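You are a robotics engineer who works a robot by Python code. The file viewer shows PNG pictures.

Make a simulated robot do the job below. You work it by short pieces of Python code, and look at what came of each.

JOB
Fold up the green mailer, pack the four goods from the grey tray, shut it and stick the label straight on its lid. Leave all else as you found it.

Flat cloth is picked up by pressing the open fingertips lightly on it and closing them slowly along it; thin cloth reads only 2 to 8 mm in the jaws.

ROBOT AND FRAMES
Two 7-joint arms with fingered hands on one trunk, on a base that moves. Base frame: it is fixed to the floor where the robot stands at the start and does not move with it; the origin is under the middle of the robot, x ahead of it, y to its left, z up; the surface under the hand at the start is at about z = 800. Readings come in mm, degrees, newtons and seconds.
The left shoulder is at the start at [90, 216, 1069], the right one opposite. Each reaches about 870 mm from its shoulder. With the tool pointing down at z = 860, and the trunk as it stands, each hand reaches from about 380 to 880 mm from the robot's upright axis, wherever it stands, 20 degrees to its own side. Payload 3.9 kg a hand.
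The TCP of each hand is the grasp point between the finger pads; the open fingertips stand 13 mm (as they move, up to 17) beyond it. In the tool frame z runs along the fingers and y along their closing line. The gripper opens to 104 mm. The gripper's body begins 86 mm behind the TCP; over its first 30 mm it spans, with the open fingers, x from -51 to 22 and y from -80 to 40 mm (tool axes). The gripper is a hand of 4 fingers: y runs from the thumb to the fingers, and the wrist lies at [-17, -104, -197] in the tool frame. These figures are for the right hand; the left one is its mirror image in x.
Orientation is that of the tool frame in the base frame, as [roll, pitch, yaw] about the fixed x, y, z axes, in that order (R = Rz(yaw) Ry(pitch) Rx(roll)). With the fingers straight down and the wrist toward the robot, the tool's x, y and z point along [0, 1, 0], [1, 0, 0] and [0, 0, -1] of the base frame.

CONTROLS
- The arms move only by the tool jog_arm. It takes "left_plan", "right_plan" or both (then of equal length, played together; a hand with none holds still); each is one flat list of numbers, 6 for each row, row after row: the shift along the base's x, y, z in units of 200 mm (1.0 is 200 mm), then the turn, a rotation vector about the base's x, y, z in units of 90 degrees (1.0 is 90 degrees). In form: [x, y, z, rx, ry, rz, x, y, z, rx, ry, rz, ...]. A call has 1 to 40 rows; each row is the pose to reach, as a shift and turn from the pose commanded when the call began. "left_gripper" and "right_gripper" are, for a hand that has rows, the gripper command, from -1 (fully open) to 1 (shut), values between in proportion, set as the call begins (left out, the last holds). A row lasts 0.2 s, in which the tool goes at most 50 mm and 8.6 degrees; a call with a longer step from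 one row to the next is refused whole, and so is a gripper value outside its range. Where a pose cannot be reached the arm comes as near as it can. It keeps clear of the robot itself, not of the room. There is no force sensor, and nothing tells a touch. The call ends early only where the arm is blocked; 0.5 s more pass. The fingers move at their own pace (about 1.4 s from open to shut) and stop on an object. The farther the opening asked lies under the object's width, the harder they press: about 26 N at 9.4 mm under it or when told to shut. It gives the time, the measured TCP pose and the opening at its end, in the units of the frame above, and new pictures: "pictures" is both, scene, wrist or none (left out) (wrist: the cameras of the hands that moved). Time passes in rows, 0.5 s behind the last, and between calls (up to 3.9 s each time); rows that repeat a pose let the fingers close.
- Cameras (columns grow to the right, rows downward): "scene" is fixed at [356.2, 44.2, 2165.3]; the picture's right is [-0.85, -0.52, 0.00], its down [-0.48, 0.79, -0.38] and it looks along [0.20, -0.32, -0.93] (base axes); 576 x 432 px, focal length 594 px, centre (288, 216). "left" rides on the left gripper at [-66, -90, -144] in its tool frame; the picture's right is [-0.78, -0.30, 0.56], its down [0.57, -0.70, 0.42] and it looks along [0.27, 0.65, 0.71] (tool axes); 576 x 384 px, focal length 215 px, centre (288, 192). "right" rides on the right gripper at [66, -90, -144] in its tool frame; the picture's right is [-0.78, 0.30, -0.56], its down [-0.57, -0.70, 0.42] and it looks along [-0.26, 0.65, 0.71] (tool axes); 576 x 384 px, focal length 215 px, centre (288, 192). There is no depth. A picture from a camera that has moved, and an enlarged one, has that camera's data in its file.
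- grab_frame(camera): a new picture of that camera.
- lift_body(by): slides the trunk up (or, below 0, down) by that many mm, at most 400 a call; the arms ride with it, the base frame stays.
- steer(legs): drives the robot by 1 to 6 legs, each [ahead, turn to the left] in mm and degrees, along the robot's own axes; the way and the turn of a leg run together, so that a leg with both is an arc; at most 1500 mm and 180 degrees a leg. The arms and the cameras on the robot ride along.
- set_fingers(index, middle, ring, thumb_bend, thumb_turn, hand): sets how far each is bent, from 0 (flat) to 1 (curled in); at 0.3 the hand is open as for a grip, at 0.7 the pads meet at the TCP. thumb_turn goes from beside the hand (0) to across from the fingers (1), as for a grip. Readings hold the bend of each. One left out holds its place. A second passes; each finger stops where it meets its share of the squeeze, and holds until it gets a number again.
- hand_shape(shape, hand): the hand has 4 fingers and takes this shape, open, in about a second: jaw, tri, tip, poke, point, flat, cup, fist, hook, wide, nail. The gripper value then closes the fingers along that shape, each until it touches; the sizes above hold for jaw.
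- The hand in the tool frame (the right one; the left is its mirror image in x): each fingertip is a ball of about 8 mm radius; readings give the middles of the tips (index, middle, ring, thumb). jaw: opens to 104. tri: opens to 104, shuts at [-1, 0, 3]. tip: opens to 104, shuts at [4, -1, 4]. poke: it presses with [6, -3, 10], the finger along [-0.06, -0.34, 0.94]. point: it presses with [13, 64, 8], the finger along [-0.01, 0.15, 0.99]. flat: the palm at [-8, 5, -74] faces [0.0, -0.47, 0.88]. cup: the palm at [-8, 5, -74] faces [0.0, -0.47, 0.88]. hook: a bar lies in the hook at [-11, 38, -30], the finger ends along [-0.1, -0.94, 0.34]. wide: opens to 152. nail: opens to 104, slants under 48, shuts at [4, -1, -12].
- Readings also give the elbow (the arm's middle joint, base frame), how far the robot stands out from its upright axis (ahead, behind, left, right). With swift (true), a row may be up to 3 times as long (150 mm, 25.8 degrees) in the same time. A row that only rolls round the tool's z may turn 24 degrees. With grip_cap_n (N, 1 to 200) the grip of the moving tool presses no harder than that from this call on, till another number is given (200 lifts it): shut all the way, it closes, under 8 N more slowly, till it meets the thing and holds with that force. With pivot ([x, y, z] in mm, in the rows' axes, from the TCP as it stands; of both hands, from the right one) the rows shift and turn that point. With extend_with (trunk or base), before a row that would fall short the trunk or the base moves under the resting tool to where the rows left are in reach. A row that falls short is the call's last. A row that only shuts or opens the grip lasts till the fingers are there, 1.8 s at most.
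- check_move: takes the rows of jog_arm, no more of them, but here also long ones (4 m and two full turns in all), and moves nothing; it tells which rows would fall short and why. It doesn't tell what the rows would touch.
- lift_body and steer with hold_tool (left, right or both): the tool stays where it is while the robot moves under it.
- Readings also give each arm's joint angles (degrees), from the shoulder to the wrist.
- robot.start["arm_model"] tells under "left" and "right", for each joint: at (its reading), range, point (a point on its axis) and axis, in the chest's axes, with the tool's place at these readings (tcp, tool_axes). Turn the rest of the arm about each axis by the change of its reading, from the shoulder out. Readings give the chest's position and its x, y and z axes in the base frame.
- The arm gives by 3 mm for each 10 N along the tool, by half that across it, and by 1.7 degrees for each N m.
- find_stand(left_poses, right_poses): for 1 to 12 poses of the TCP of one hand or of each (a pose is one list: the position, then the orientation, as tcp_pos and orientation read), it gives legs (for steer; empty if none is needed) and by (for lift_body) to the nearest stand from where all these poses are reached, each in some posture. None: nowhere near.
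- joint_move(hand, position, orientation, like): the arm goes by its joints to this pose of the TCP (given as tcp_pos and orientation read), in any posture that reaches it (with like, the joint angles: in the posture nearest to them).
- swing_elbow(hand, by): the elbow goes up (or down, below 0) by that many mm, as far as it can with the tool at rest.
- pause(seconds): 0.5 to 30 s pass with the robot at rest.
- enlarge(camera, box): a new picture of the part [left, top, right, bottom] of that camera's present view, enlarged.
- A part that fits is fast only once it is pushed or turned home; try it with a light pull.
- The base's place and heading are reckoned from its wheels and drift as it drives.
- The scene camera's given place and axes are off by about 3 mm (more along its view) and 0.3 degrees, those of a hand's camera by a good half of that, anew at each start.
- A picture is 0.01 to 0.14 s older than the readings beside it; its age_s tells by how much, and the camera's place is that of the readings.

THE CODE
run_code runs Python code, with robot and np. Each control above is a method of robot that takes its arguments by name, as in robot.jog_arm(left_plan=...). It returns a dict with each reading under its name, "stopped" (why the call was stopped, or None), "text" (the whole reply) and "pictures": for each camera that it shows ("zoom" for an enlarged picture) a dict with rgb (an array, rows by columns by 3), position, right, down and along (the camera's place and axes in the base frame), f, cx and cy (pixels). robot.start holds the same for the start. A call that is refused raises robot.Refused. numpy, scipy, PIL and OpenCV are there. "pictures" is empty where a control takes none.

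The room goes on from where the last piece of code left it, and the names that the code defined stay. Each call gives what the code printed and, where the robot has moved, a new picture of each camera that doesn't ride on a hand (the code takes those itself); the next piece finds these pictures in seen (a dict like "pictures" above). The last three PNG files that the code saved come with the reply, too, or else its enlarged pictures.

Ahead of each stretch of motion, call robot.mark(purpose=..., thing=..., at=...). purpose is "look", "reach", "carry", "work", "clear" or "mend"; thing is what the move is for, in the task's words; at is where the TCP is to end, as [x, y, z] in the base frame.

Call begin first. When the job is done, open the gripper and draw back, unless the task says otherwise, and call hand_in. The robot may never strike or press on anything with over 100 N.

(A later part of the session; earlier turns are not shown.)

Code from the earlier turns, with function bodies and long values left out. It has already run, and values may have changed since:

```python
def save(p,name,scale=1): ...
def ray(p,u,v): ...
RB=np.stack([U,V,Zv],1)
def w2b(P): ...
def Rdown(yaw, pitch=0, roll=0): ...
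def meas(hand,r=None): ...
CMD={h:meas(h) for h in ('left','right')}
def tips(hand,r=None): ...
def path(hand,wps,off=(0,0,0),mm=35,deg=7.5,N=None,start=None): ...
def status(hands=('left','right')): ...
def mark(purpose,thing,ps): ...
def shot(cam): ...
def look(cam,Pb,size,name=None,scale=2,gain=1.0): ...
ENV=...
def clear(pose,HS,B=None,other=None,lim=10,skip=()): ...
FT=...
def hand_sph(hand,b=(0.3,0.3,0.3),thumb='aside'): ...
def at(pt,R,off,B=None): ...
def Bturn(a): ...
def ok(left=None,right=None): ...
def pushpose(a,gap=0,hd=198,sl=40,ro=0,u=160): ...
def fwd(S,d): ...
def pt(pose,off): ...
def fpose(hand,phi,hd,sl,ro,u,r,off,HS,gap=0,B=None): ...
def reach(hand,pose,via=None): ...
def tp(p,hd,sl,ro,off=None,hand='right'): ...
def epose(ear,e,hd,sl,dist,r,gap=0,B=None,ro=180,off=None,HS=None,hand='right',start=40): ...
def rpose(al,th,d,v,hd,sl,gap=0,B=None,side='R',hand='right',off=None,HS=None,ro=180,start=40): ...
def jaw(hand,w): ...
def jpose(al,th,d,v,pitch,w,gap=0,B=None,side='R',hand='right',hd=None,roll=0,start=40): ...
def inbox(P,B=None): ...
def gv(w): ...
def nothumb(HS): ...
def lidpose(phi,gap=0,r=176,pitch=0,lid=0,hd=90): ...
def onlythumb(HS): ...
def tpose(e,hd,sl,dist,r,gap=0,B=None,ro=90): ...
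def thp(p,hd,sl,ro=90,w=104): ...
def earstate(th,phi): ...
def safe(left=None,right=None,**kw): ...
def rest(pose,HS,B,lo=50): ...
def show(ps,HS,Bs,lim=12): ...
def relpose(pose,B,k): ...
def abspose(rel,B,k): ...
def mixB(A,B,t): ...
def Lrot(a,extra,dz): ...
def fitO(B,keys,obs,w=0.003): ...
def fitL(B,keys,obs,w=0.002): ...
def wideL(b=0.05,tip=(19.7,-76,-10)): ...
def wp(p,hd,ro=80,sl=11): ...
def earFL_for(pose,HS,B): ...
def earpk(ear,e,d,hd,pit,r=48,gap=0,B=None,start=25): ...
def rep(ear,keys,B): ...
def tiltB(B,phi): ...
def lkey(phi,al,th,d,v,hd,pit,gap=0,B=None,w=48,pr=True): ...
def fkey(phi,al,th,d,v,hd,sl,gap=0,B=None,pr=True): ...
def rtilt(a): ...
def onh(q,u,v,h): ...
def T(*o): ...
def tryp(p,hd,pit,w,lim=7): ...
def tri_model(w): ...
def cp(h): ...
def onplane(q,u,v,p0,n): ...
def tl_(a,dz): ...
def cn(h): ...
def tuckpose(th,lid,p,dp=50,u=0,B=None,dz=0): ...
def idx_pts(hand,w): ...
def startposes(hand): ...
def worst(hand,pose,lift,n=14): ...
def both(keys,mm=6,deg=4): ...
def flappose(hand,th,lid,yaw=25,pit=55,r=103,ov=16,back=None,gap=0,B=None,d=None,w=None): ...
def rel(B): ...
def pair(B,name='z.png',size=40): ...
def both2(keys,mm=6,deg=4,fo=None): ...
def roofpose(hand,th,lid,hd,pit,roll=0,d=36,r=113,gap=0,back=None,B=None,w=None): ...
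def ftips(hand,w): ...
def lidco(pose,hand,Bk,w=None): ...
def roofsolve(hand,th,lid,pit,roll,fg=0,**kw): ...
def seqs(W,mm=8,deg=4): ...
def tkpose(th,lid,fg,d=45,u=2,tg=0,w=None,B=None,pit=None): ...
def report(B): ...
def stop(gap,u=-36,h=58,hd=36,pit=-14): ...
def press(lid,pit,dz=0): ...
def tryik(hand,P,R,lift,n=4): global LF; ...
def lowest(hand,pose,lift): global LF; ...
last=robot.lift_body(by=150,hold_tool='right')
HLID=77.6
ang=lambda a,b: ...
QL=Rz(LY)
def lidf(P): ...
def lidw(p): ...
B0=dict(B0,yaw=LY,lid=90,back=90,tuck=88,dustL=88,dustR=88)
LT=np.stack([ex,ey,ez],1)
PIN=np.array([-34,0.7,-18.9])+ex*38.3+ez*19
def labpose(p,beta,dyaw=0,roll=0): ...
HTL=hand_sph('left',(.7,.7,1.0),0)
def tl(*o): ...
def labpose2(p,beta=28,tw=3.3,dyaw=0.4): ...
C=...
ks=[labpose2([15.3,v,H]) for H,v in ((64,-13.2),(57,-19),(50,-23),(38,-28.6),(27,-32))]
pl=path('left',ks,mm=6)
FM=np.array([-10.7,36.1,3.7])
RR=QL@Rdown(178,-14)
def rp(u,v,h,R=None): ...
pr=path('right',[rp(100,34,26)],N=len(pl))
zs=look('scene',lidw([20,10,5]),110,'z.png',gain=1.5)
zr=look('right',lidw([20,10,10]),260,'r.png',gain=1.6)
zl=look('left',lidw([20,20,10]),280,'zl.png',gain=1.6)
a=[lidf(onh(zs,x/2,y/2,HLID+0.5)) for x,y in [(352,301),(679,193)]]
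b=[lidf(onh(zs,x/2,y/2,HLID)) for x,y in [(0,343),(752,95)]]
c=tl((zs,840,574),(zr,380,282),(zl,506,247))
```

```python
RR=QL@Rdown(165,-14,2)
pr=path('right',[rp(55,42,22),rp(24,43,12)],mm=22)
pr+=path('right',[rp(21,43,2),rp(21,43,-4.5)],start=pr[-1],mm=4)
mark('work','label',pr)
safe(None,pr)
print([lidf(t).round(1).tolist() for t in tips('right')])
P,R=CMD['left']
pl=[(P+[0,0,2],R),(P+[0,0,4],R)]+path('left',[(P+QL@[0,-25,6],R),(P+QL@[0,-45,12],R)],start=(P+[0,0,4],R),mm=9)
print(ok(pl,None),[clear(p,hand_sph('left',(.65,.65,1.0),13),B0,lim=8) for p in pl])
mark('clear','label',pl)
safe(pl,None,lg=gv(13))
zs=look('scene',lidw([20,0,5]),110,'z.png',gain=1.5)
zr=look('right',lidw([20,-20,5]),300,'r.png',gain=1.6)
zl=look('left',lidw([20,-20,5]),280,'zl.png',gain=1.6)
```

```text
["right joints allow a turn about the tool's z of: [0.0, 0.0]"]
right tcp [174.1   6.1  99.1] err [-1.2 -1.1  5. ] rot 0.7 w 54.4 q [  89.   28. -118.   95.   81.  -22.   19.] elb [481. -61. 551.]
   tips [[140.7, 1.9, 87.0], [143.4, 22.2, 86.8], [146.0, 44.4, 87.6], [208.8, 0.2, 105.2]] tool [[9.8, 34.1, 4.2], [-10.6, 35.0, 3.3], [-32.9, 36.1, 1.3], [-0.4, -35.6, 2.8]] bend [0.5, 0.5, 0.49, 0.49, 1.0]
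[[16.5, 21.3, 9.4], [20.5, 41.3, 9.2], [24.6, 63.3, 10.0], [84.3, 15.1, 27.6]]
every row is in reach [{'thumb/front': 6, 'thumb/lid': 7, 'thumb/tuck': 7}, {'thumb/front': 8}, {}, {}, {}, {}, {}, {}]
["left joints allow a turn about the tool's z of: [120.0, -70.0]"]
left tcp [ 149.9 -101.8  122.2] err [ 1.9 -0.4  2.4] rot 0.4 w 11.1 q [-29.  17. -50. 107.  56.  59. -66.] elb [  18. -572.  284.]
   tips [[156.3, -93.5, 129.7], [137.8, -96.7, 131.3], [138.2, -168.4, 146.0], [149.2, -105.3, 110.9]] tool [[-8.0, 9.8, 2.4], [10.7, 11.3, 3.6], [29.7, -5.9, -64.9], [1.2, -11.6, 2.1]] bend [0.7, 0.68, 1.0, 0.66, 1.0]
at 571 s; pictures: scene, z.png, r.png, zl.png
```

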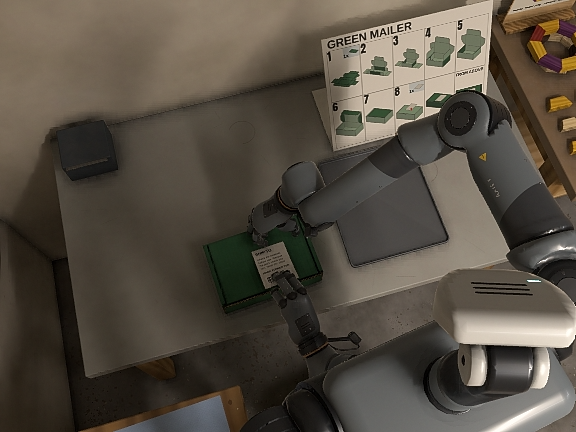

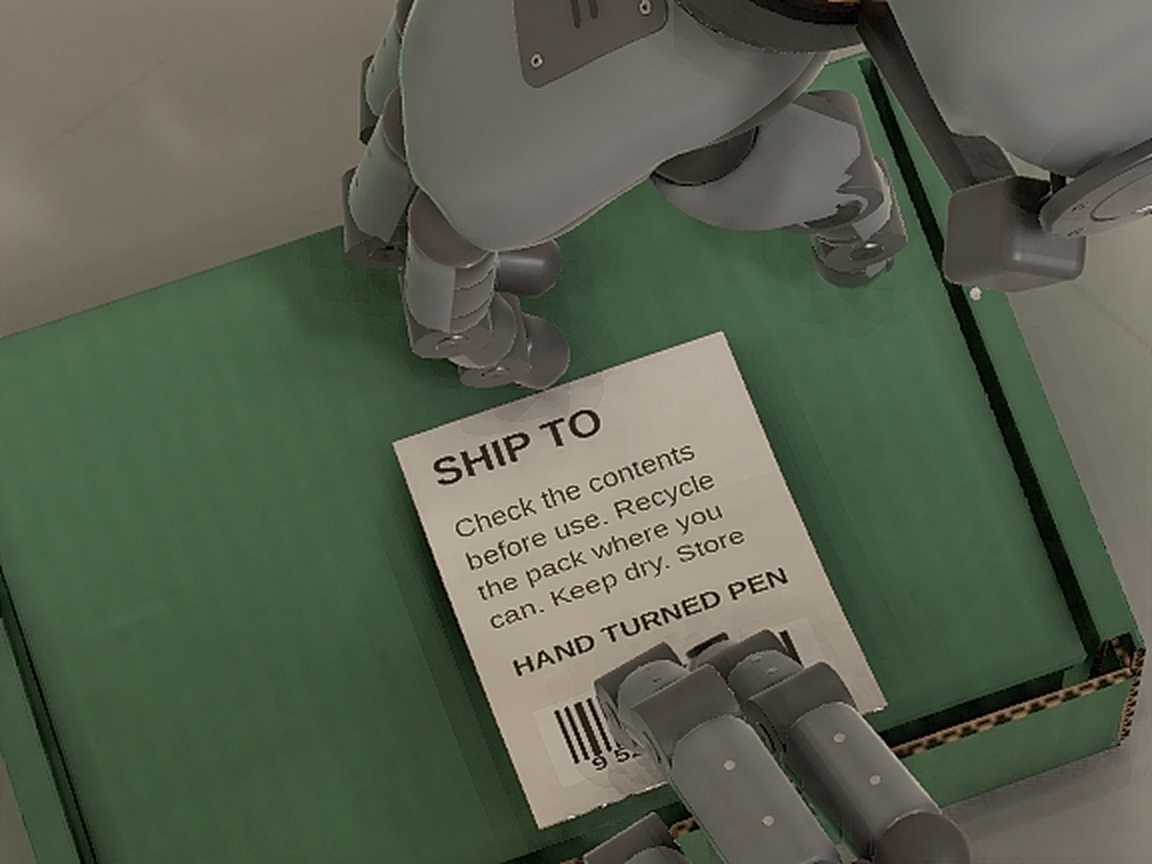

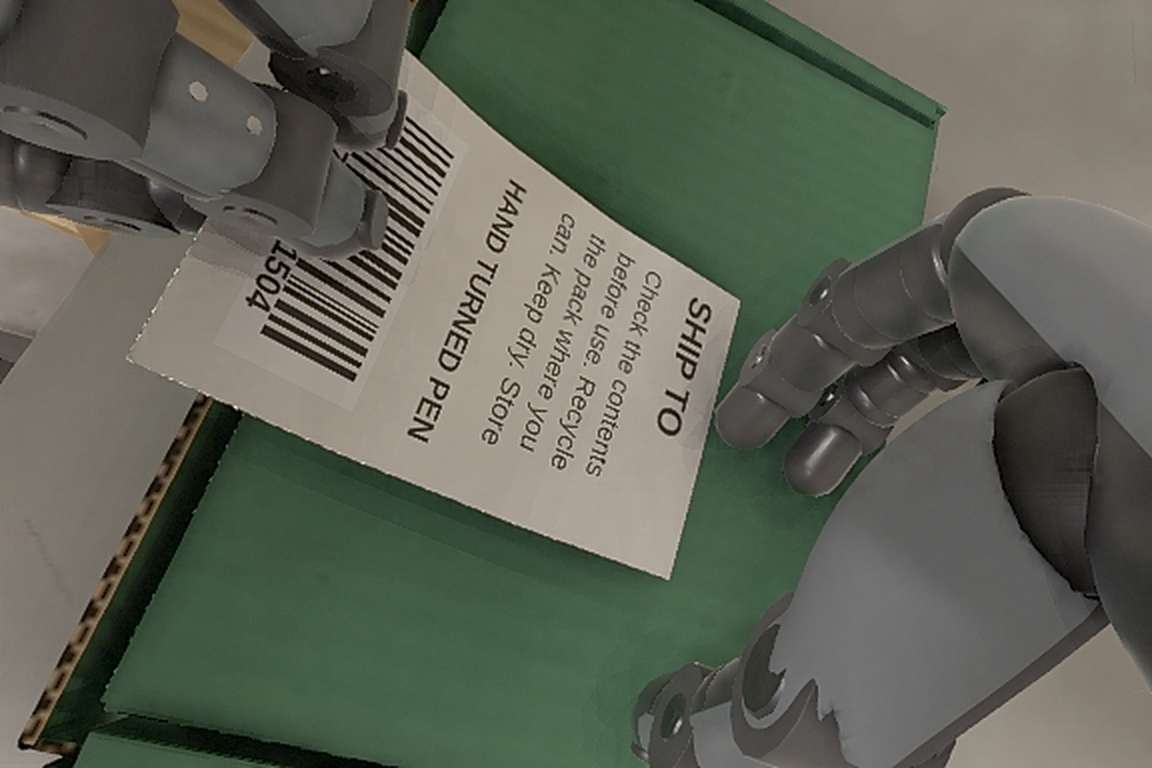

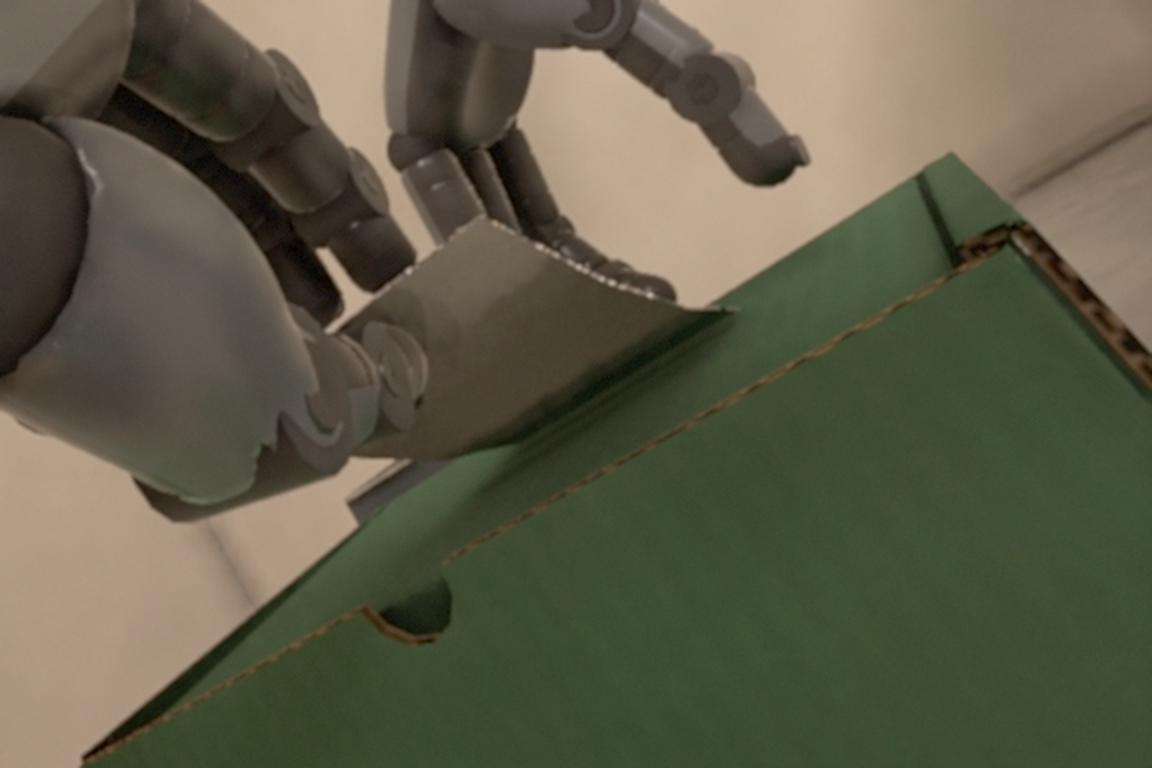

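```python
C={'BL':tl((zs,393,442),(zr,741,301)),'BR':tl((zs,722,331),(zr,668,579),(zl,738,309)),'FR':tl((zs,887,705),(zr,128,361),(zl,482,218))}
for k,v in C.items(): print(k,v)
print('FL',lidf(onh(zs,540/2,829/2,HLID+C['FR'][0][2])).round(1),lidf(onh(zs,887/2,705/2,HLID+C['FR'][0][2])).round(1))
print('far edge on lid',[lidf(onh(zs,x/2,y/2,HLID+.5)).round(1) for x,y in [(393,442),(722,331)]])
print('lid',[lidf(onh(zs,x/2,y/2,HLID)).round(1) for x,y in [(0,338),(345,225),(859,62),(1083,657)]])
Pm,Rm=meas('left'); print('FR tool',(Rm.T@(lidw(C['FR'][0])-Pm)).round(1),'tips',[lidf(t).round(1).tolist() for t in tips('left')])
print('R tips',[lidf(t).round(1).tolist() for t in tips('right')])
z1=look('left',tips('left')[3],90,'zl.png',gain=1.9)
z2=look('right',tips('right')[0],110,'r.png',gain=1.7)
z3=look('left',lidw([20,30,5]),80,'z.png',gain=1.9)
```

```text
BL (array([-18.7,  13.1,   3.9]), [1.3, 1.2])
BR (array([56.2, 14.8, -2. ]), [3.9, 2.8, 1.5])
FR (array([ 56. , -89.9,  43. ]), [4.6, 3.4, 3.5])
FL [-18.5 -90.7  43. ] [ 57.8 -89.8  43. ]
far edge on lid [array([-18.5,  13.6,   0.5]), array([57.7, 13.8,  0.5])]
lid [array([-92.3,  65.7,   0. ]), array([-12.6,  65.5,   0. ]), array([107.9,  64. ,   0. ]), array([106.2, -82.4,   0. ])]
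FR tool [-35.1  -6.3 -12.8] tips [[25.7, -75.0, 52.1], [7.0, -77.0, 53.7], [2.7, -148.5, 68.4], [17.8, -86.3, 33.3]]
R tips [[13.1, 19.7, 8.3], [19.6, 39.5, 7.6], [23.8, 61.1, 9.3], [83.5, 12.8, 26.6]]
at 571 s; pictures: zl.png, r.png, z.png
```

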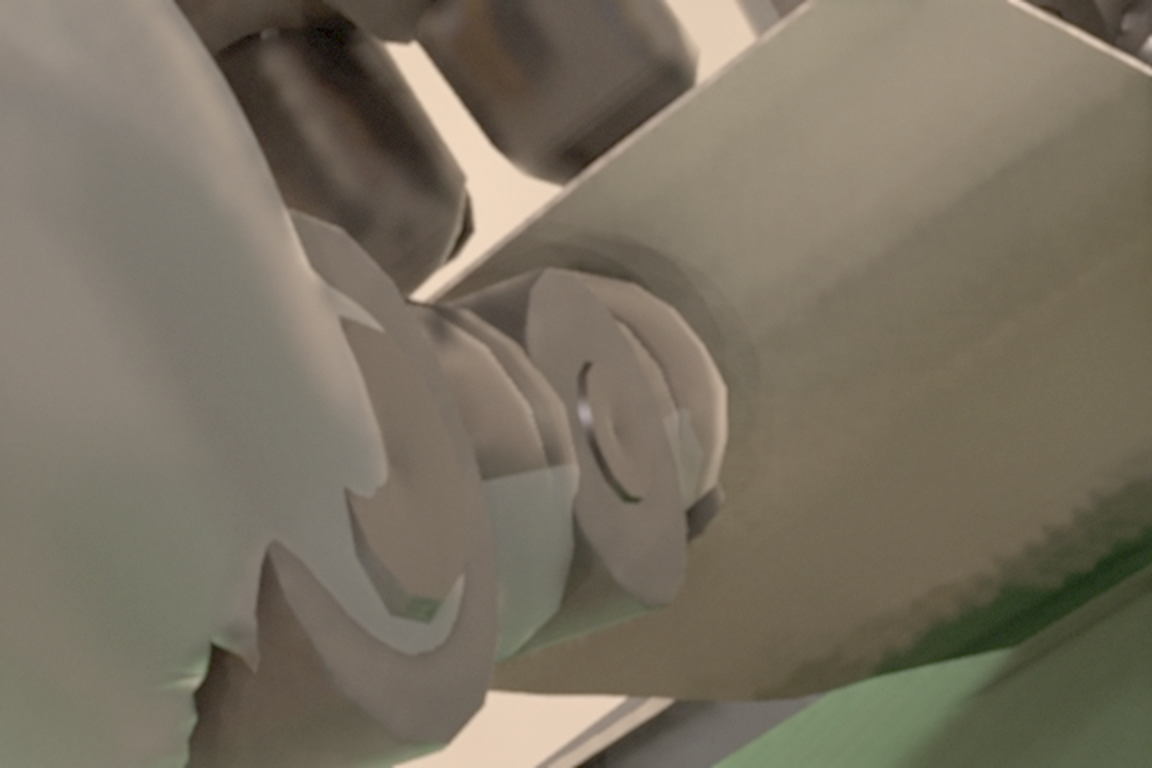

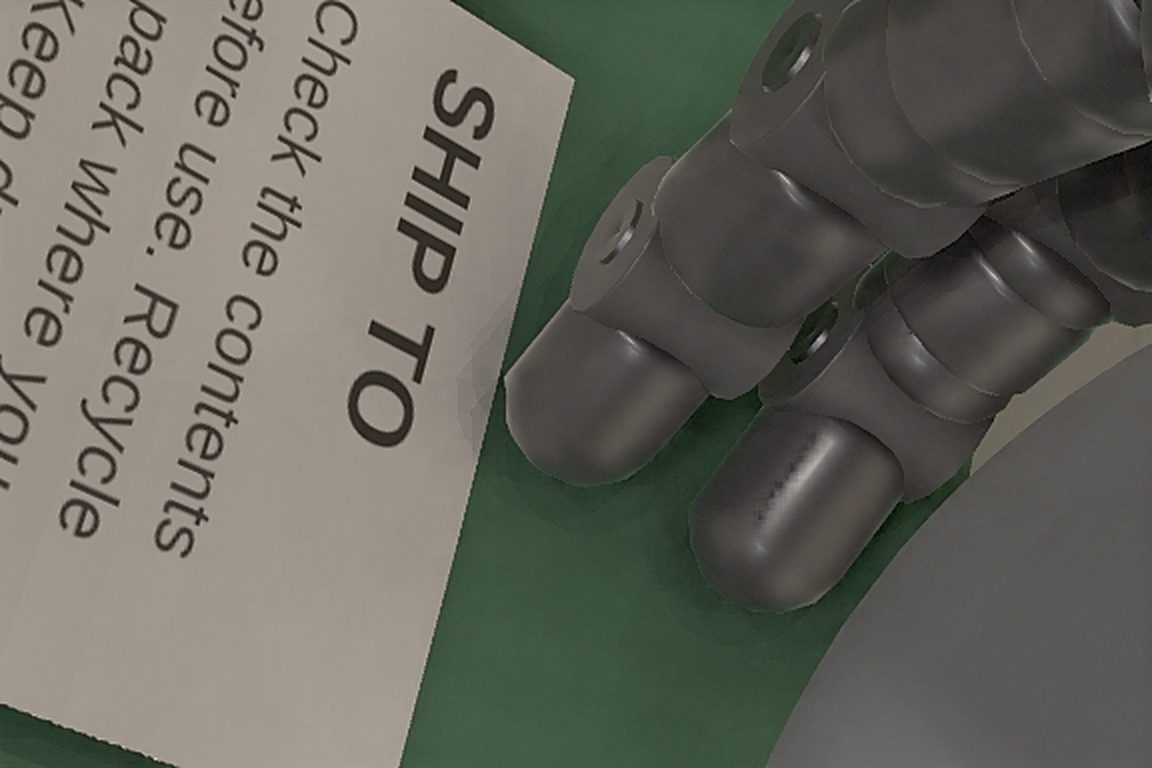

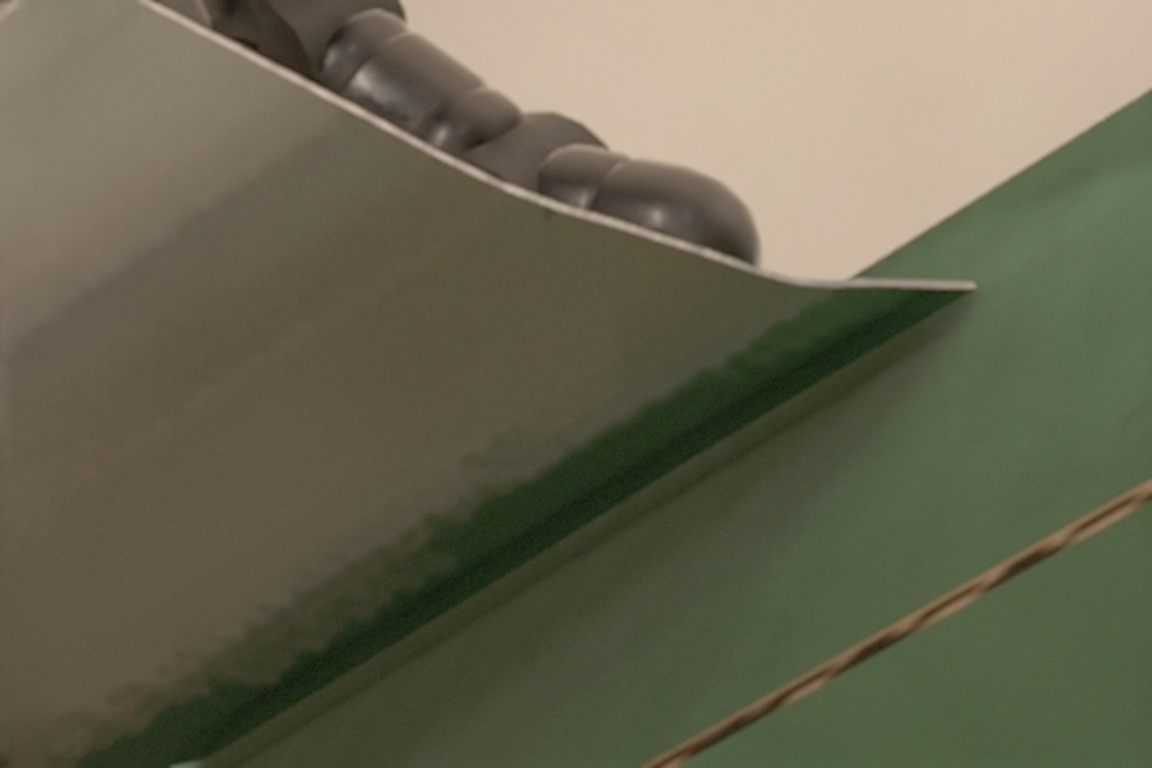

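```python
status()
print('L tips lidf',[lidf(t).round(1).tolist() for t in tips('left')])
print('R tips lidf',[lidf(t).round(1).tolist() for t in tips('right')])
zs=look('scene',lidw([10,-20,0]),130,'a.png',gain=1.2)
ql=shot('left'); qr=shot('right')
save(ql,'b.png',2); save(qr,'c.png',2)
print(last['text'])
```

```text
left tcp [ 149.9 -101.8  122.2] err [ 1.9 -0.4  2.4] rot 0.4 w 11.1 q [-29.  17. -50. 107.  56.  59. -66.] elb [  18. -572.  284.]
   tips [[156.3, -93.5, 129.7], [137.8, -96.7, 131.3], [138.2, -168.4, 146.0], [149.2, -105.3, 110.9]] tool [[-8.0, 9.8, 2.4], [10.7, 11.3, 3.6], [29.7, -5.9, -64.9], [1.2, -11.6, 2.1]] bend [0.7, 0.68, 1.0, 0.66, 1.0]
right tcp [173.5   3.8  98.2] err [-1.8 -3.4  4.1] rot 0.6 w 55.6 q [  89.   28. -118.   95.   81.  -22.   20.] elb [477. -63. 550.]
   tips [[137.5, 0.1, 85.9], [142.6, 20.3, 85.2], [145.4, 42.2, 86.9], [208.2, -2.1, 104.2]] tool [[9.8, 36.8, 3.8], [-11.0, 35.5, 4.0], [-32.9, 36.1, 1.3], [-0.4, -35.6, 2.8]] bend [0.48, 0.49, 0.49, 0.49, 1.0]
L tips lidf [[25.7, -75.0, 52.1], [7.0, -77.0, 53.7], [2.7, -148.5, 68.4], [17.8, -86.3, 33.3]]
R tips lidf [[13.1, 19.7, 8.3], [19.6, 39.5, 7.6], [23.8, 61.1, 9.3], [83.5, 12.8, 26.6]]
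clock: 571.2
left_tcp_pos: [556.1, -252.0, 922.2]
left_orientation: [115.5, -2.3, 62.5]
left_grip_width: 11.1
left_shape: tri
left_bend: [0.7, 0.68, 1.0, 0.66, 1.0]
left_fingertips: [[-8.0, 9.8, 2.4], [10.7, 11.3, 3.6], [29.7, -5.9, -64.9], [1.2, -11.6, 2.1]]
left_joint angles: [-29.4, 17.2, -50.4, 106.7, 55.5, 58.6, -66.2]
left_elbow: [300.3, 164.5, 1084.3]
right_tcp_pos: [617.7, -341.0, 898.2]
right_orientation: [-165.8, -2.1, 126.6]
right_grip_width: 55.6
right_shape: jaw
right_bend: [0.48, 0.49, 0.49, 0.49, 1.0]
right_fingertips: [[9.8, 36.8, 3.8], [-11.0, 35.5, 4.0], [-32.9, 36.1, 1.3], [-0.4, -35.6, 2.8]]
right_joint angles: [89.4, 27.7, -118.3, 95.0, 81.0, -22.1, 19.6]
right_elbow: [363.2, -518.7, 1350.3]
left joints allow a turn about the tool's z of: [120.0, -70.0]
trunk travel left (down, up): [-792.0, 148.0]
robot x, y, heading: [192.8, -101.3, -34.9]
stands out: [552.0, 235.0, 347.0, 318.0]
chest position: [192.0, -99.6, 1339.6]
chest axes: [[0.8201, -0.5722, 0.0009], [0.5722, 0.8201, -0.0001], [-0.0007, 0.0006, 1.0]]
at 571 s; pictures: a.png, b.png, c.png
```

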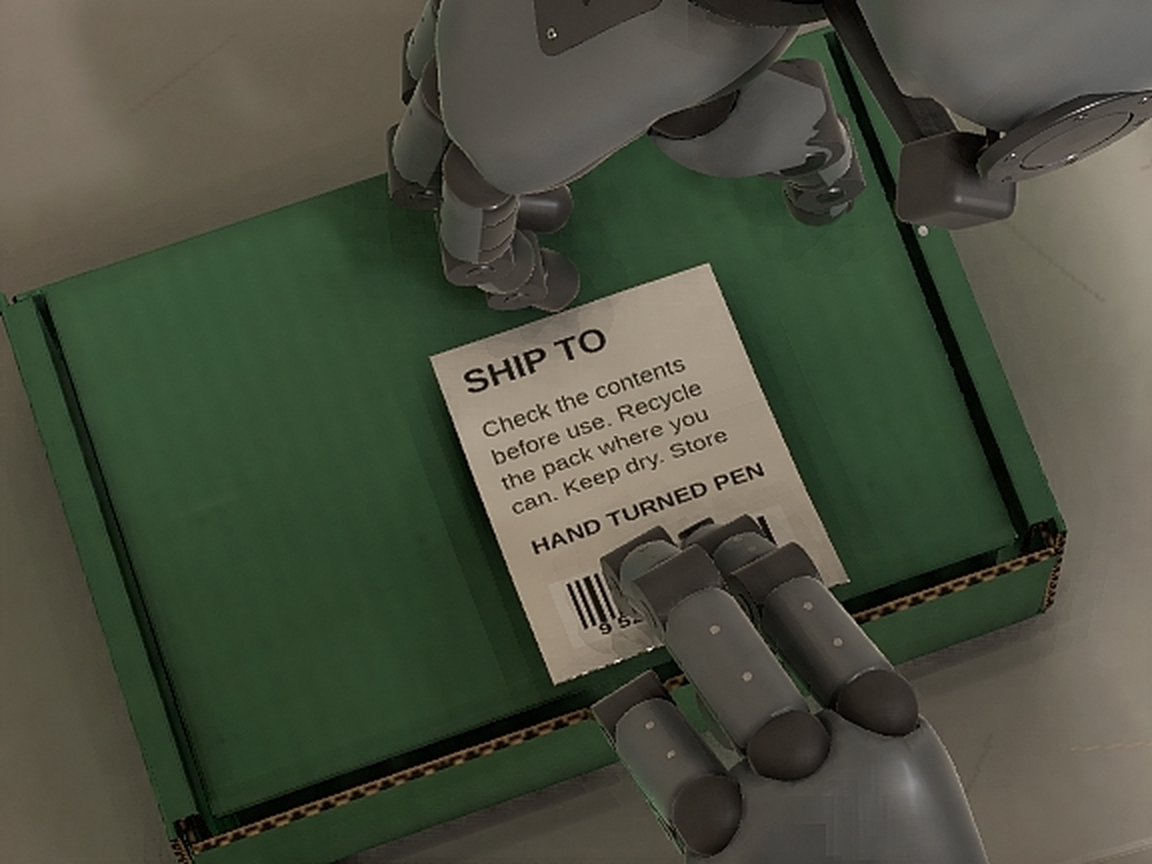

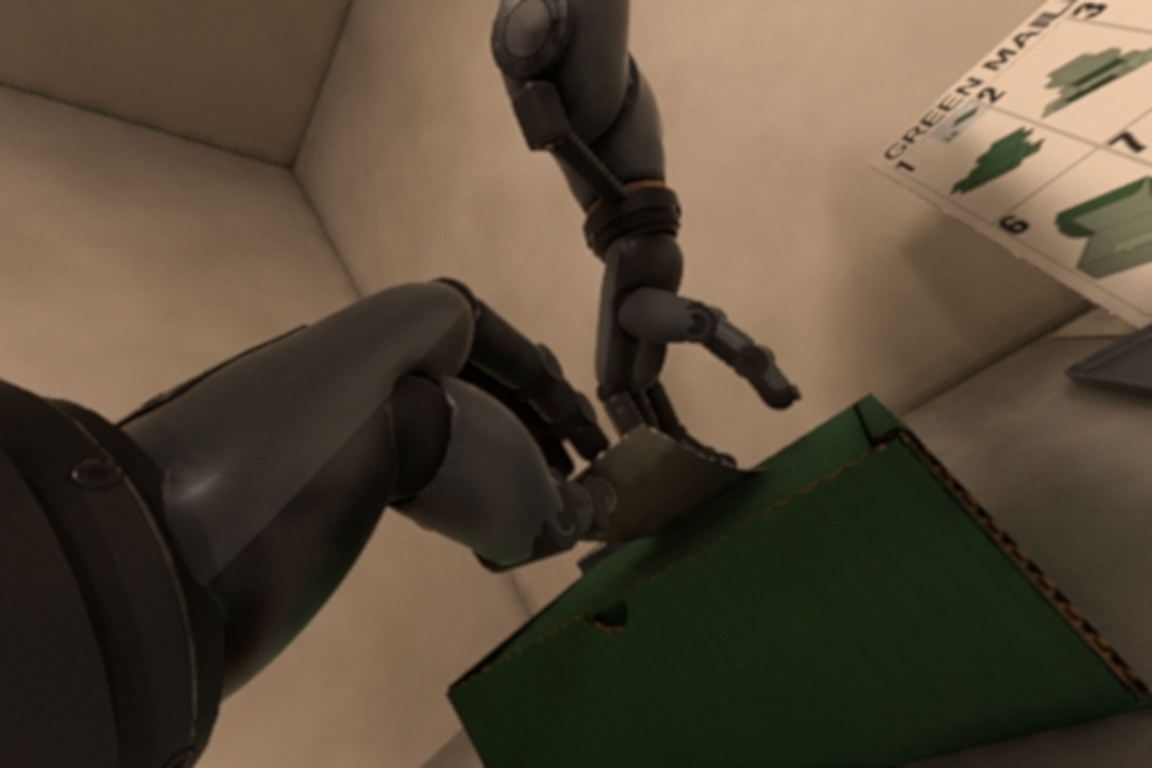

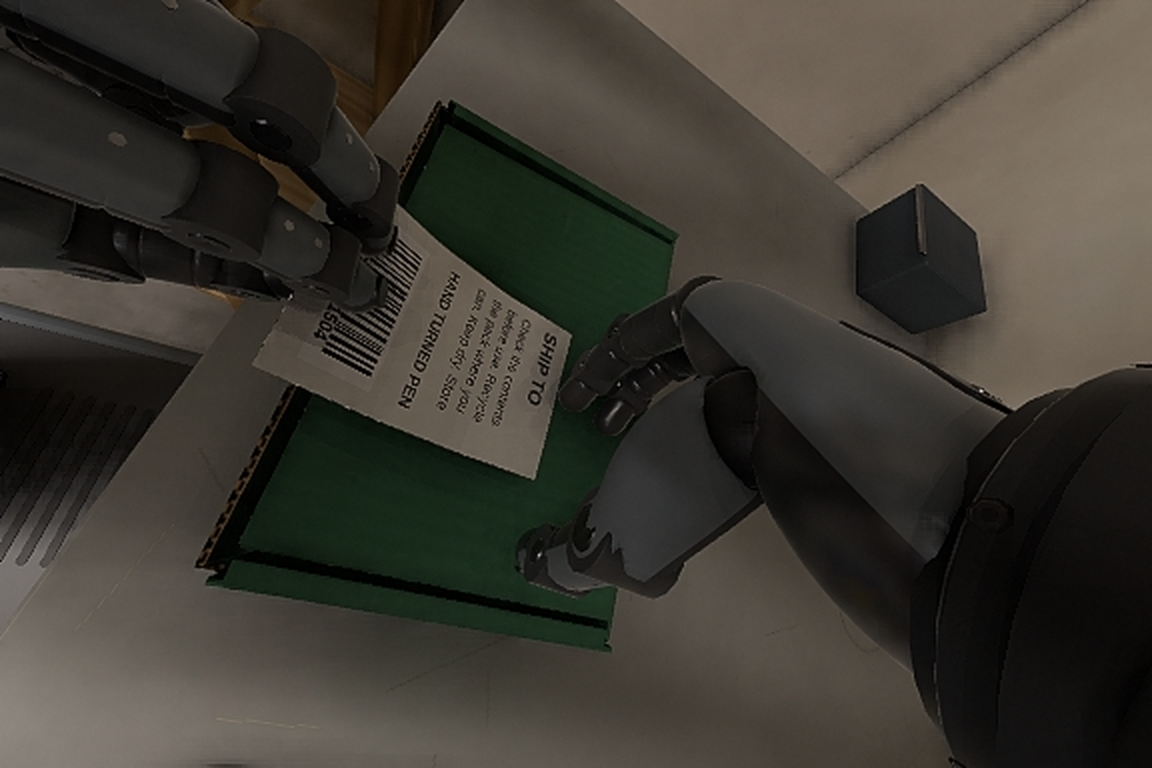

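```python
z1=look('left',lidw([18,-80,35]),110,'a.png',gain=1.8)
z2=look('right',lidw([25,-80,40]),130,'b.png',gain=1.8)
z3=look('right',lidw([20,10,3]),130,'c.png',gain=1.8)
```

```text
at 571 s; pictures: a.png, b.png, c.png
```

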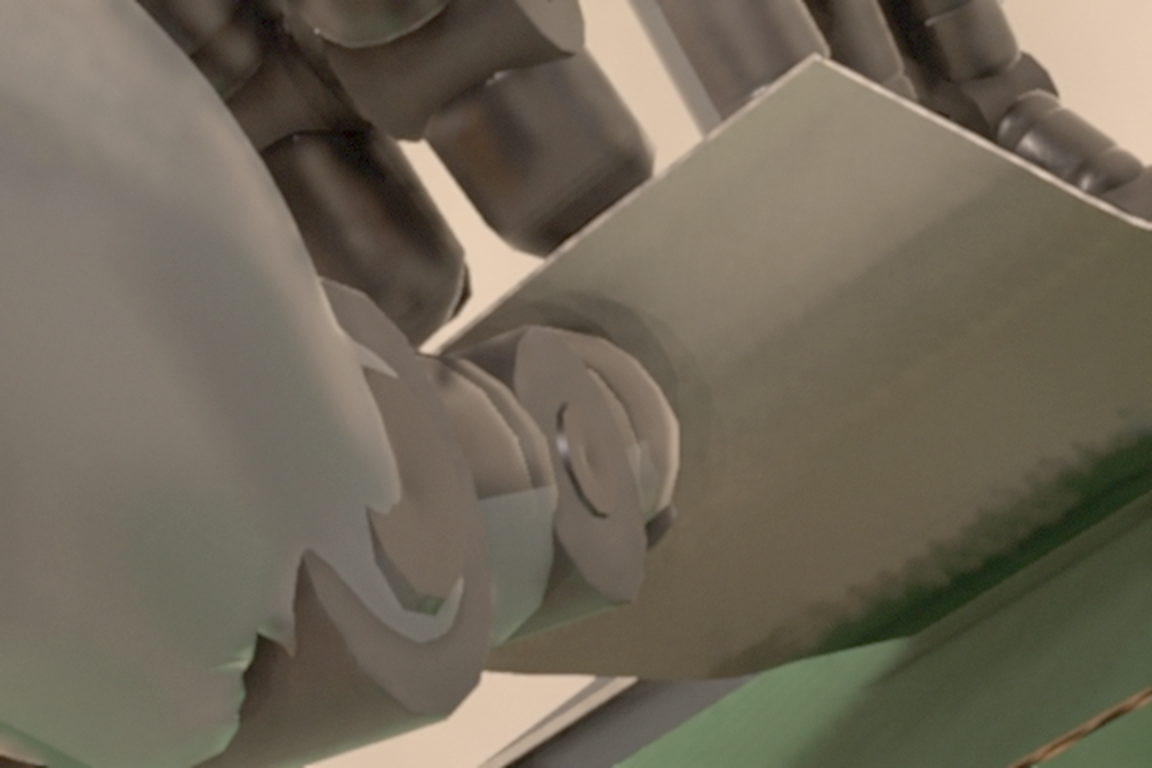

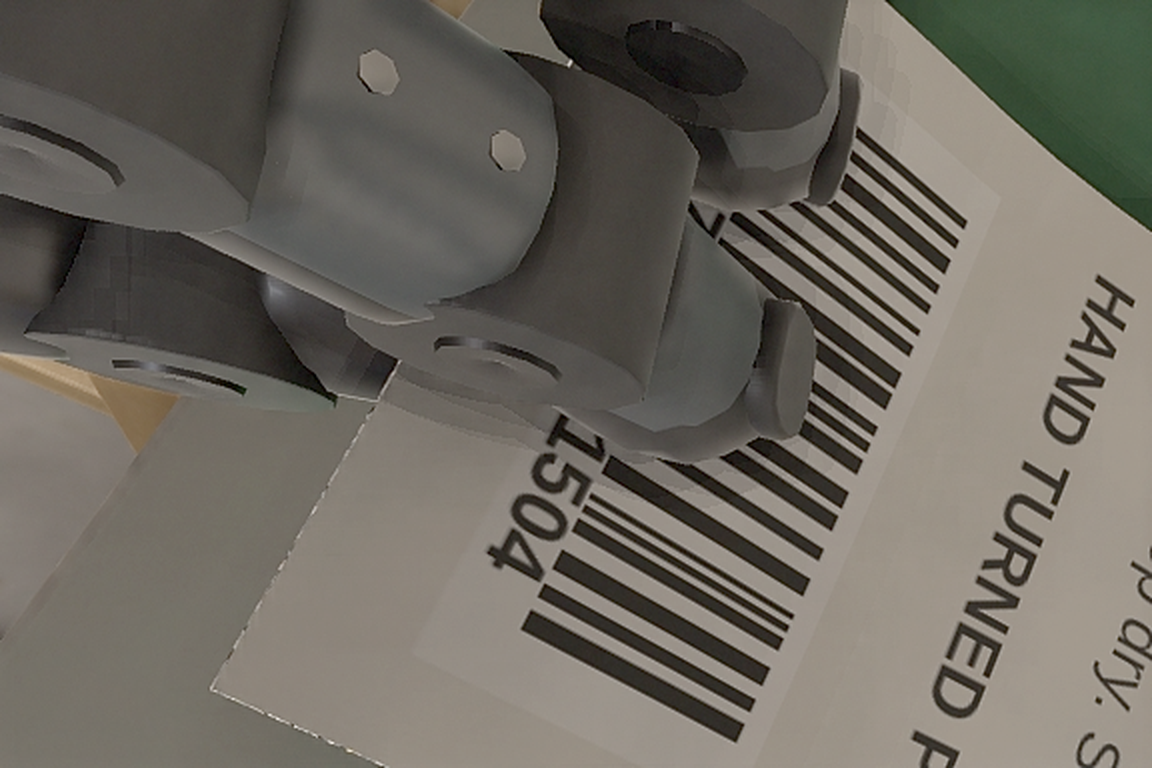

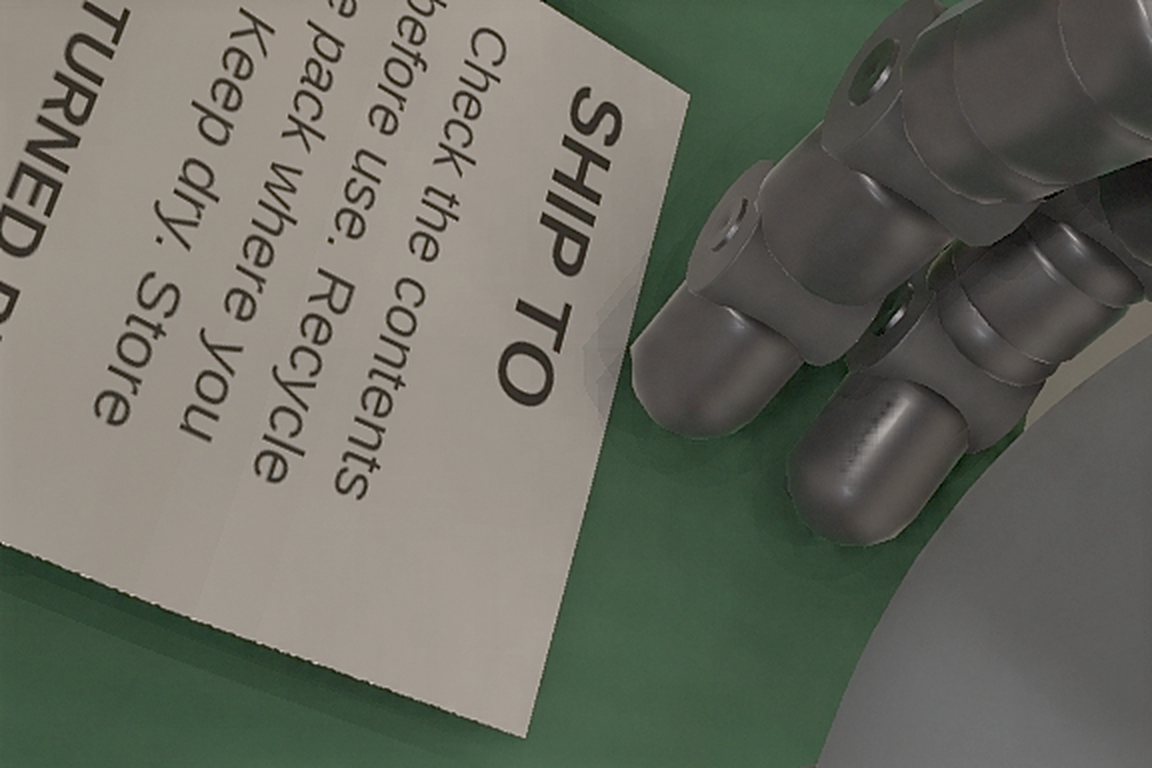

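```python
g=globals()
keys=[k for k in g if not k.startswith('_')]
print(keys[-70:])
for k in ['ps','pl','pr','psl','psr','L','wl','wp','wps']:
    if k in g:
        v=g[k]
        try:
            print(k,len(v),[lidf(p[0]+p[1]@PIN).round(1).tolist() for p in v])
        except Exception as e: print(k,type(v),e)
print('PIN',PIN,'FM',FM,'LT',LT.round(3))
print('CMD L pinch',lidf(CMD['left'][0]+CMD['left'][1]@PIN).round(1))
```

```text
['SW', 'hd0', 'Brest', 'w4', 'seqs', 'bias', 'WSW', 'B6', 'WT', 'tkpose', 'PLc', 'RLc', 'PRc', 'RRc', 'Lh', 'RB_', 'B7', 'report', 'IT', 'stop', 'S1', 'B8', 'pm', 'B9', 'FTm', 'biasR', 'lc', 'press', 'L9', 'RL', 'tryik', 'x', 'y', 'LC', 'RW', 'RPK', 'PRE', 'zl0', 'zr0', 'zl1', 'lowest', 'z0', 'PRE2', 'Pl', 'cFR', 'cBR', 'cBL', 'cK', 'zr2', 'HLID', 'LIDC', 'LY', 'LCEN', 'QL', 'lidf', 'lidw', 'ez', 'ey', 'LT', 'PIN', 'labpose', 'HTL', 'P_', 'HOV', 'LAY', 'labpose2', 'H1', 'FM', 'RR', 'RR2']
ps 6 [[-0.8, -27.6, 42.2], [-0.9, -29.4, 37.8], [-1.0, -31.0, 33.2], [-1.1, -32.4, 28.6], [-1.1, -33.5, 23.9], [-1.2, -34.4, 20.1]]
pl 8 [[15.3, -32.0, 29.0], [15.3, -32.0, 31.0], [15.3, -39.6, 31.6], [15.3, -47.3, 32.2], [15.3, -54.9, 32.8], [15.3, -62.3, 34.6], [15.3, -69.7, 36.8], [15.3, -77.0, 39.0]]
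pr 9 [[115.5, 21.8, 39.0], [95.2, 22.0, 37.5], [75.5, 22.4, 33.2], [56.2, 23.1, 26.9], [55.2, 23.1, 23.7], [54.2, 23.1, 20.5], [53.3, 23.1, 17.2], [53.2, 23.1, 13.8], [53.2, 23.1, 10.4]]
L 5 [[82.7, -58.4, 11.7], [82.7, -58.4, 7.4], [82.7, -58.4, 3.2], [82.7, -58.4, -1.1], [82.7, -58.4, -5.3]]
wl 4 [[-82.7, -3.6, -66.0], [-128.6, -64.8, -62.0], [-283.0, -74.8, -48.0], [-400.1, -29.9, -39.0]]
wp <class 'function'> object of type 'function' has no len()
wps 6 [[15.8, -200.5, -70.8], [20.5, -190.6, -71.8], [35.3, -173.4, -71.8], [45.5, -159.9, -69.8], [61.0, -136.2, -69.8], [74.4, -111.2, -69.8]]
PIN [ 0.44450631 -0.58380284  6.39462069] FM [-10.7  36.1   3.7] LT [[ 0.985 -0.    -0.173]
 [-0.009  0.999 -0.05 ]
 [ 0.172  0.051  0.984]]
CMD L pinch [ 15.3 -77.   39. ]
at 571 s; pictures: none, as the robot has not moved
```

```python
r=robot.grab_frame(camera='left')
print(r['text'])
z4=look('scene',lidw([20,-50,20]),96,'a.png',gain=1.2)
z5=look('right',lidw([40,-40,15]),220,'b.png',gain=1.8)
z6=look('left',lidw([30,-50,20]),200,'c.png',gain=1.8)
```

```text
taken
at 571 s; pictures: a.png, b.png, c.png
```

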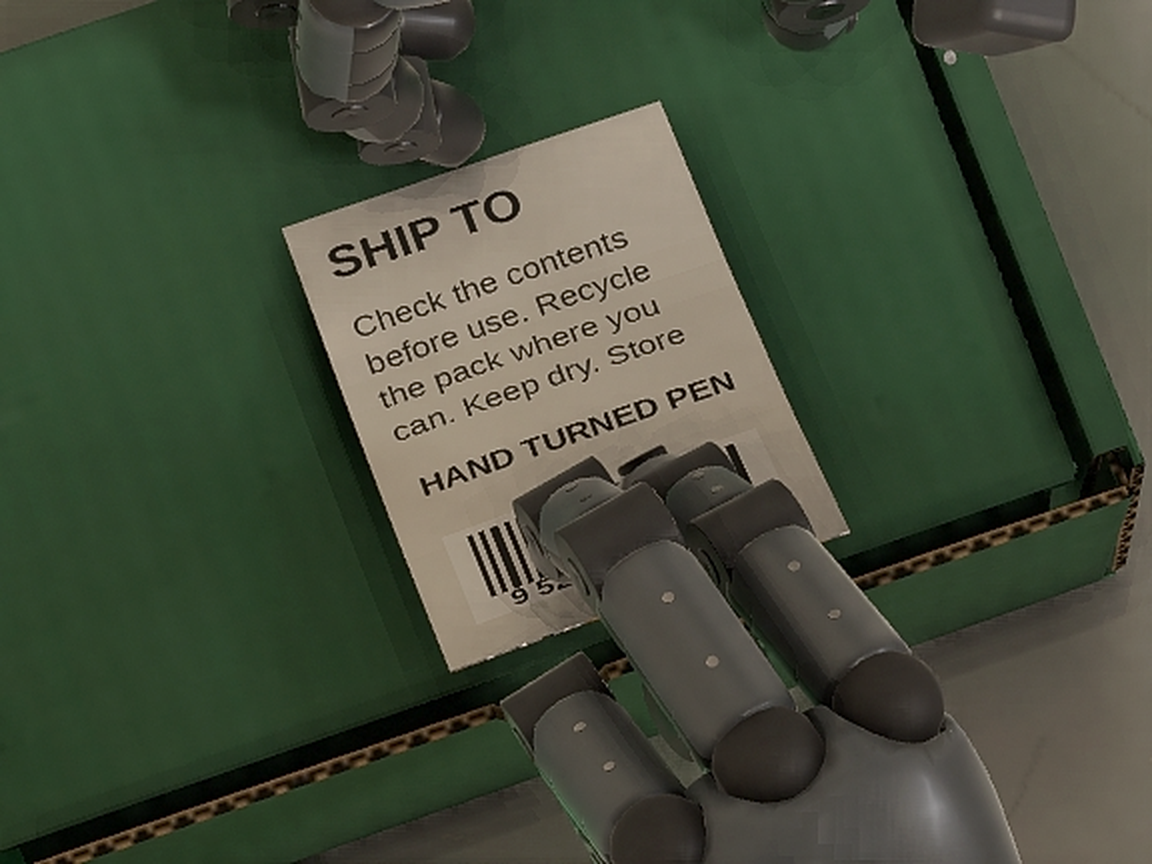

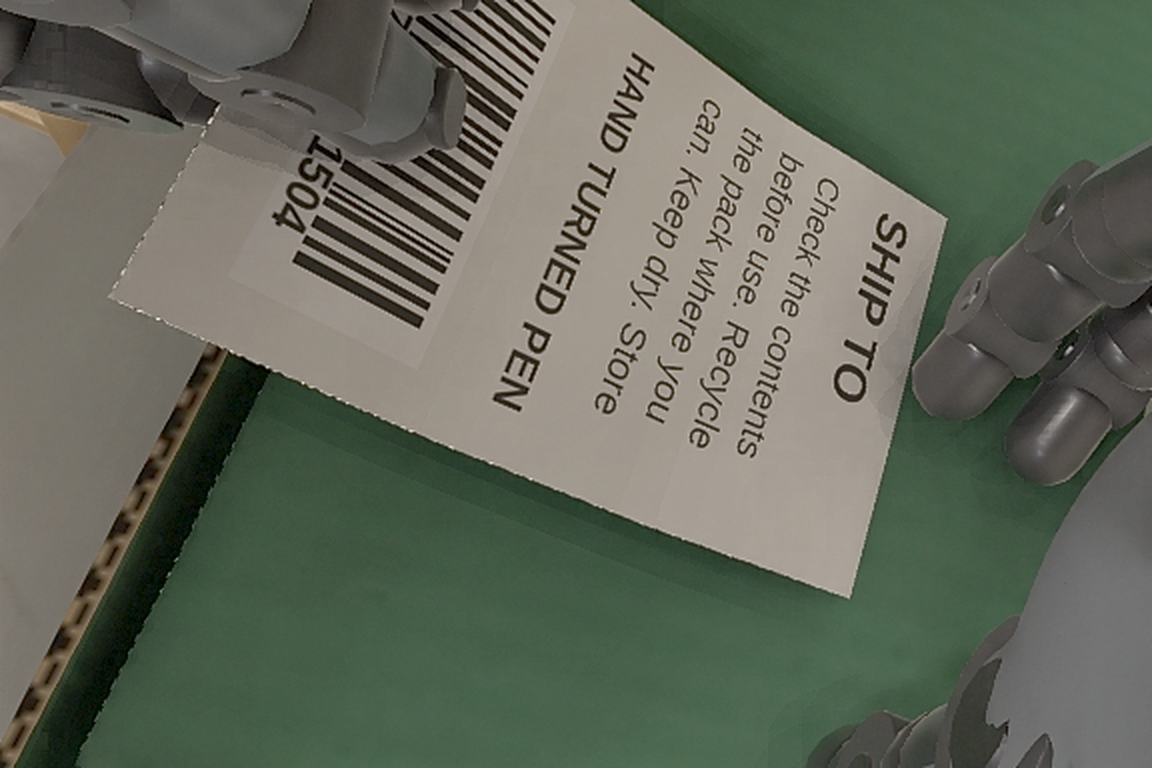

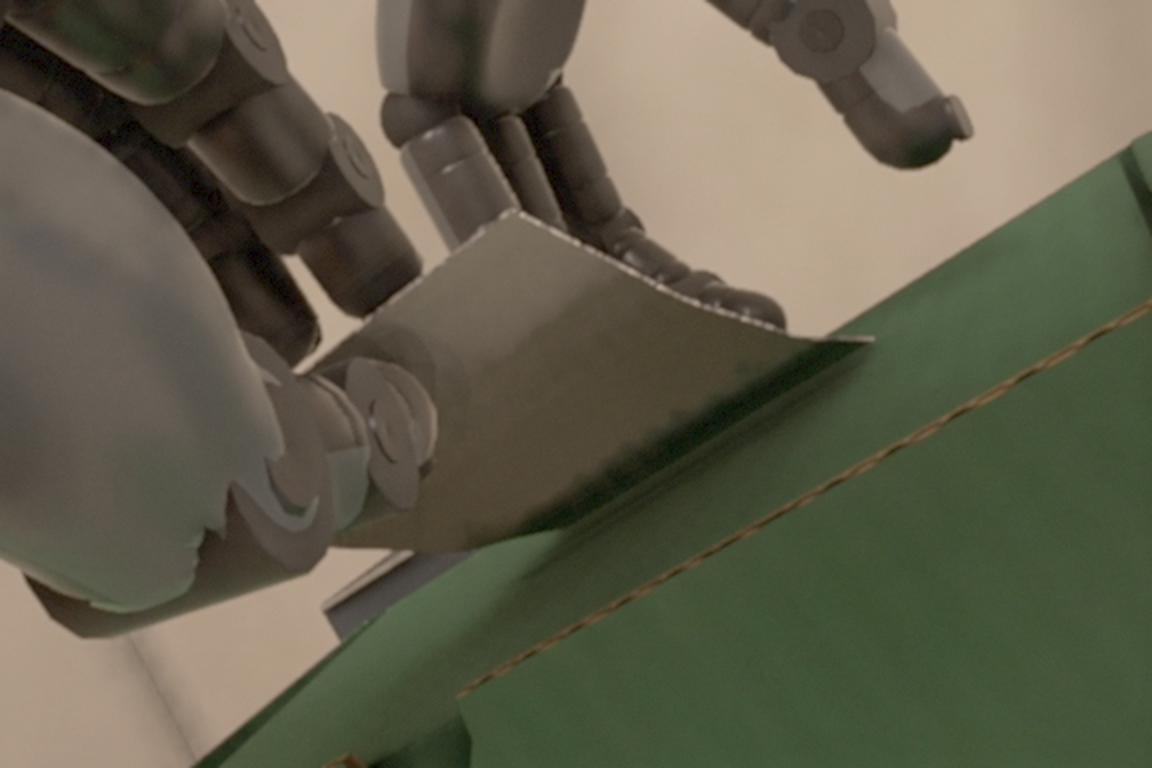

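```python
print('front R',tl((z5,110,296),(z6,514,209),(z4,848,533)))
print('far R',tl((z5,851,597),(z6,875,340),(z4,661,100)))
print('far L',tl((z5,947,218),(z4,283,228)))
def onu(q,x,y,u):
    o,d=ray(q,x/2,y/2); o=lidf(w2b(o)); d=QL.T@RB.T@d; return (o+d*(u-o[0])/d[0]).round(1)
for x,y in [(514,209),(560,233),(600,256),(650,282),(700,303),(750,324),(790,336),(830,339),(875,340)]:
    print(onu(z6,x,y,57.5))
print('front L (h=43)',lidf(onh(z4,451/2,671/2,HLID+43)).round(1))
```

```text
front R (array([ 55.8, -90.3,  43.2]), [6.1, 3.0, 4.6])
far R (array([56.3, 15.2, -2.2]), [5.3, 1.9, 5.2])
far L (array([-18.6,  12.9,   4.1]), [1.6, 1.6])
[ 57.5 -96.3  42.2]
[ 57.5 -88.5  37.4]
[ 57.5 -81.8  32.7]
[ 57.5 -72.2  26.8]
[ 57.5 -60.4  20.9]
[ 57.5 -47.4  14.3]
[ 57.5 -34.4   9.1]
[ 57.5 -16.4   4.1]
[57.5  8.4 -2.1]
front L (h=43) [-18.5 -90.8  43. ]
at 571 s; pictures: none, as the robot has not moved
```

```python
z=look('scene',[590,330,0],190,'a.png',gain=1.1)
z=look('left',[560,400,150],170,'b.png',gain=1.1)
for k in FT: print(k,FT[k])
print(ENV)
```

```text
index {0.0: [(31, -74), (62, -48), (81, -32), (94, -22)], 0.3: [(31, -74), (45, -36), (54, -12), (59, 3)], 0.55: [(31, -74), (36, -34), (33, -11), (27.5, 3.5)], 0.7: [(31, -74), (24, -35), (14, -12), (8, 4)], 1.0: [(31, -74), (7, -38), (-16, -41), (-7, -56)], 0.12: [(31, -74), (56, -43), (71, -24), (82, -11)]}
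middle {0.0: [(33, -72), (70, -45), (90, -29), (103, -19)], 0.3: [(33, -72), (61, -38), (65, -12), (60, 4)], 0.55: [(33, -72), (48, -29), (40, -8), (28, 3)], 0.7: [(33, -72), (36, -26), (21, -6), (8, 4)], 1.0: [(33, -72), (6, -29), (-20, -37), (-7, -56)], 0.12: [(33, -72), (66, -42), (80, -21), (89, -6)]}
ring {0.0: [(31, -74), (64, -49), (84, -33), (97, -23)], 0.3: [(31, -74), (54, -39), (60, -15), (59.5, 0.4)], 0.55: [(31, -74), (42, -33), (37, -11), (28, 1)], 0.7: [(31, -74), (30, -31), (19, -10), (8, 0)], 1.0: [(31, -74), (6, -34), (-20, -42), (-9, -61)], 0.12: [(31, -74), (60, -44), (73, -24), (83, -10.5)]}
{'table': ([-322, -164, -30], [872, 465, 0]), 'table2': ([-700, -1200, -100], [7, -287, 66]), 'tray': ([326, -92, 0], [582, 200, 14]), 'goods': ([372, -56, 0], [558, 185, 36]), 'sheet': ([380, 225, 0], [810, 430, 290]), 'disp': ([-285, 325, 0], [-160, 440, 80])}
at 571 s; pictures: a.png, b.png
```

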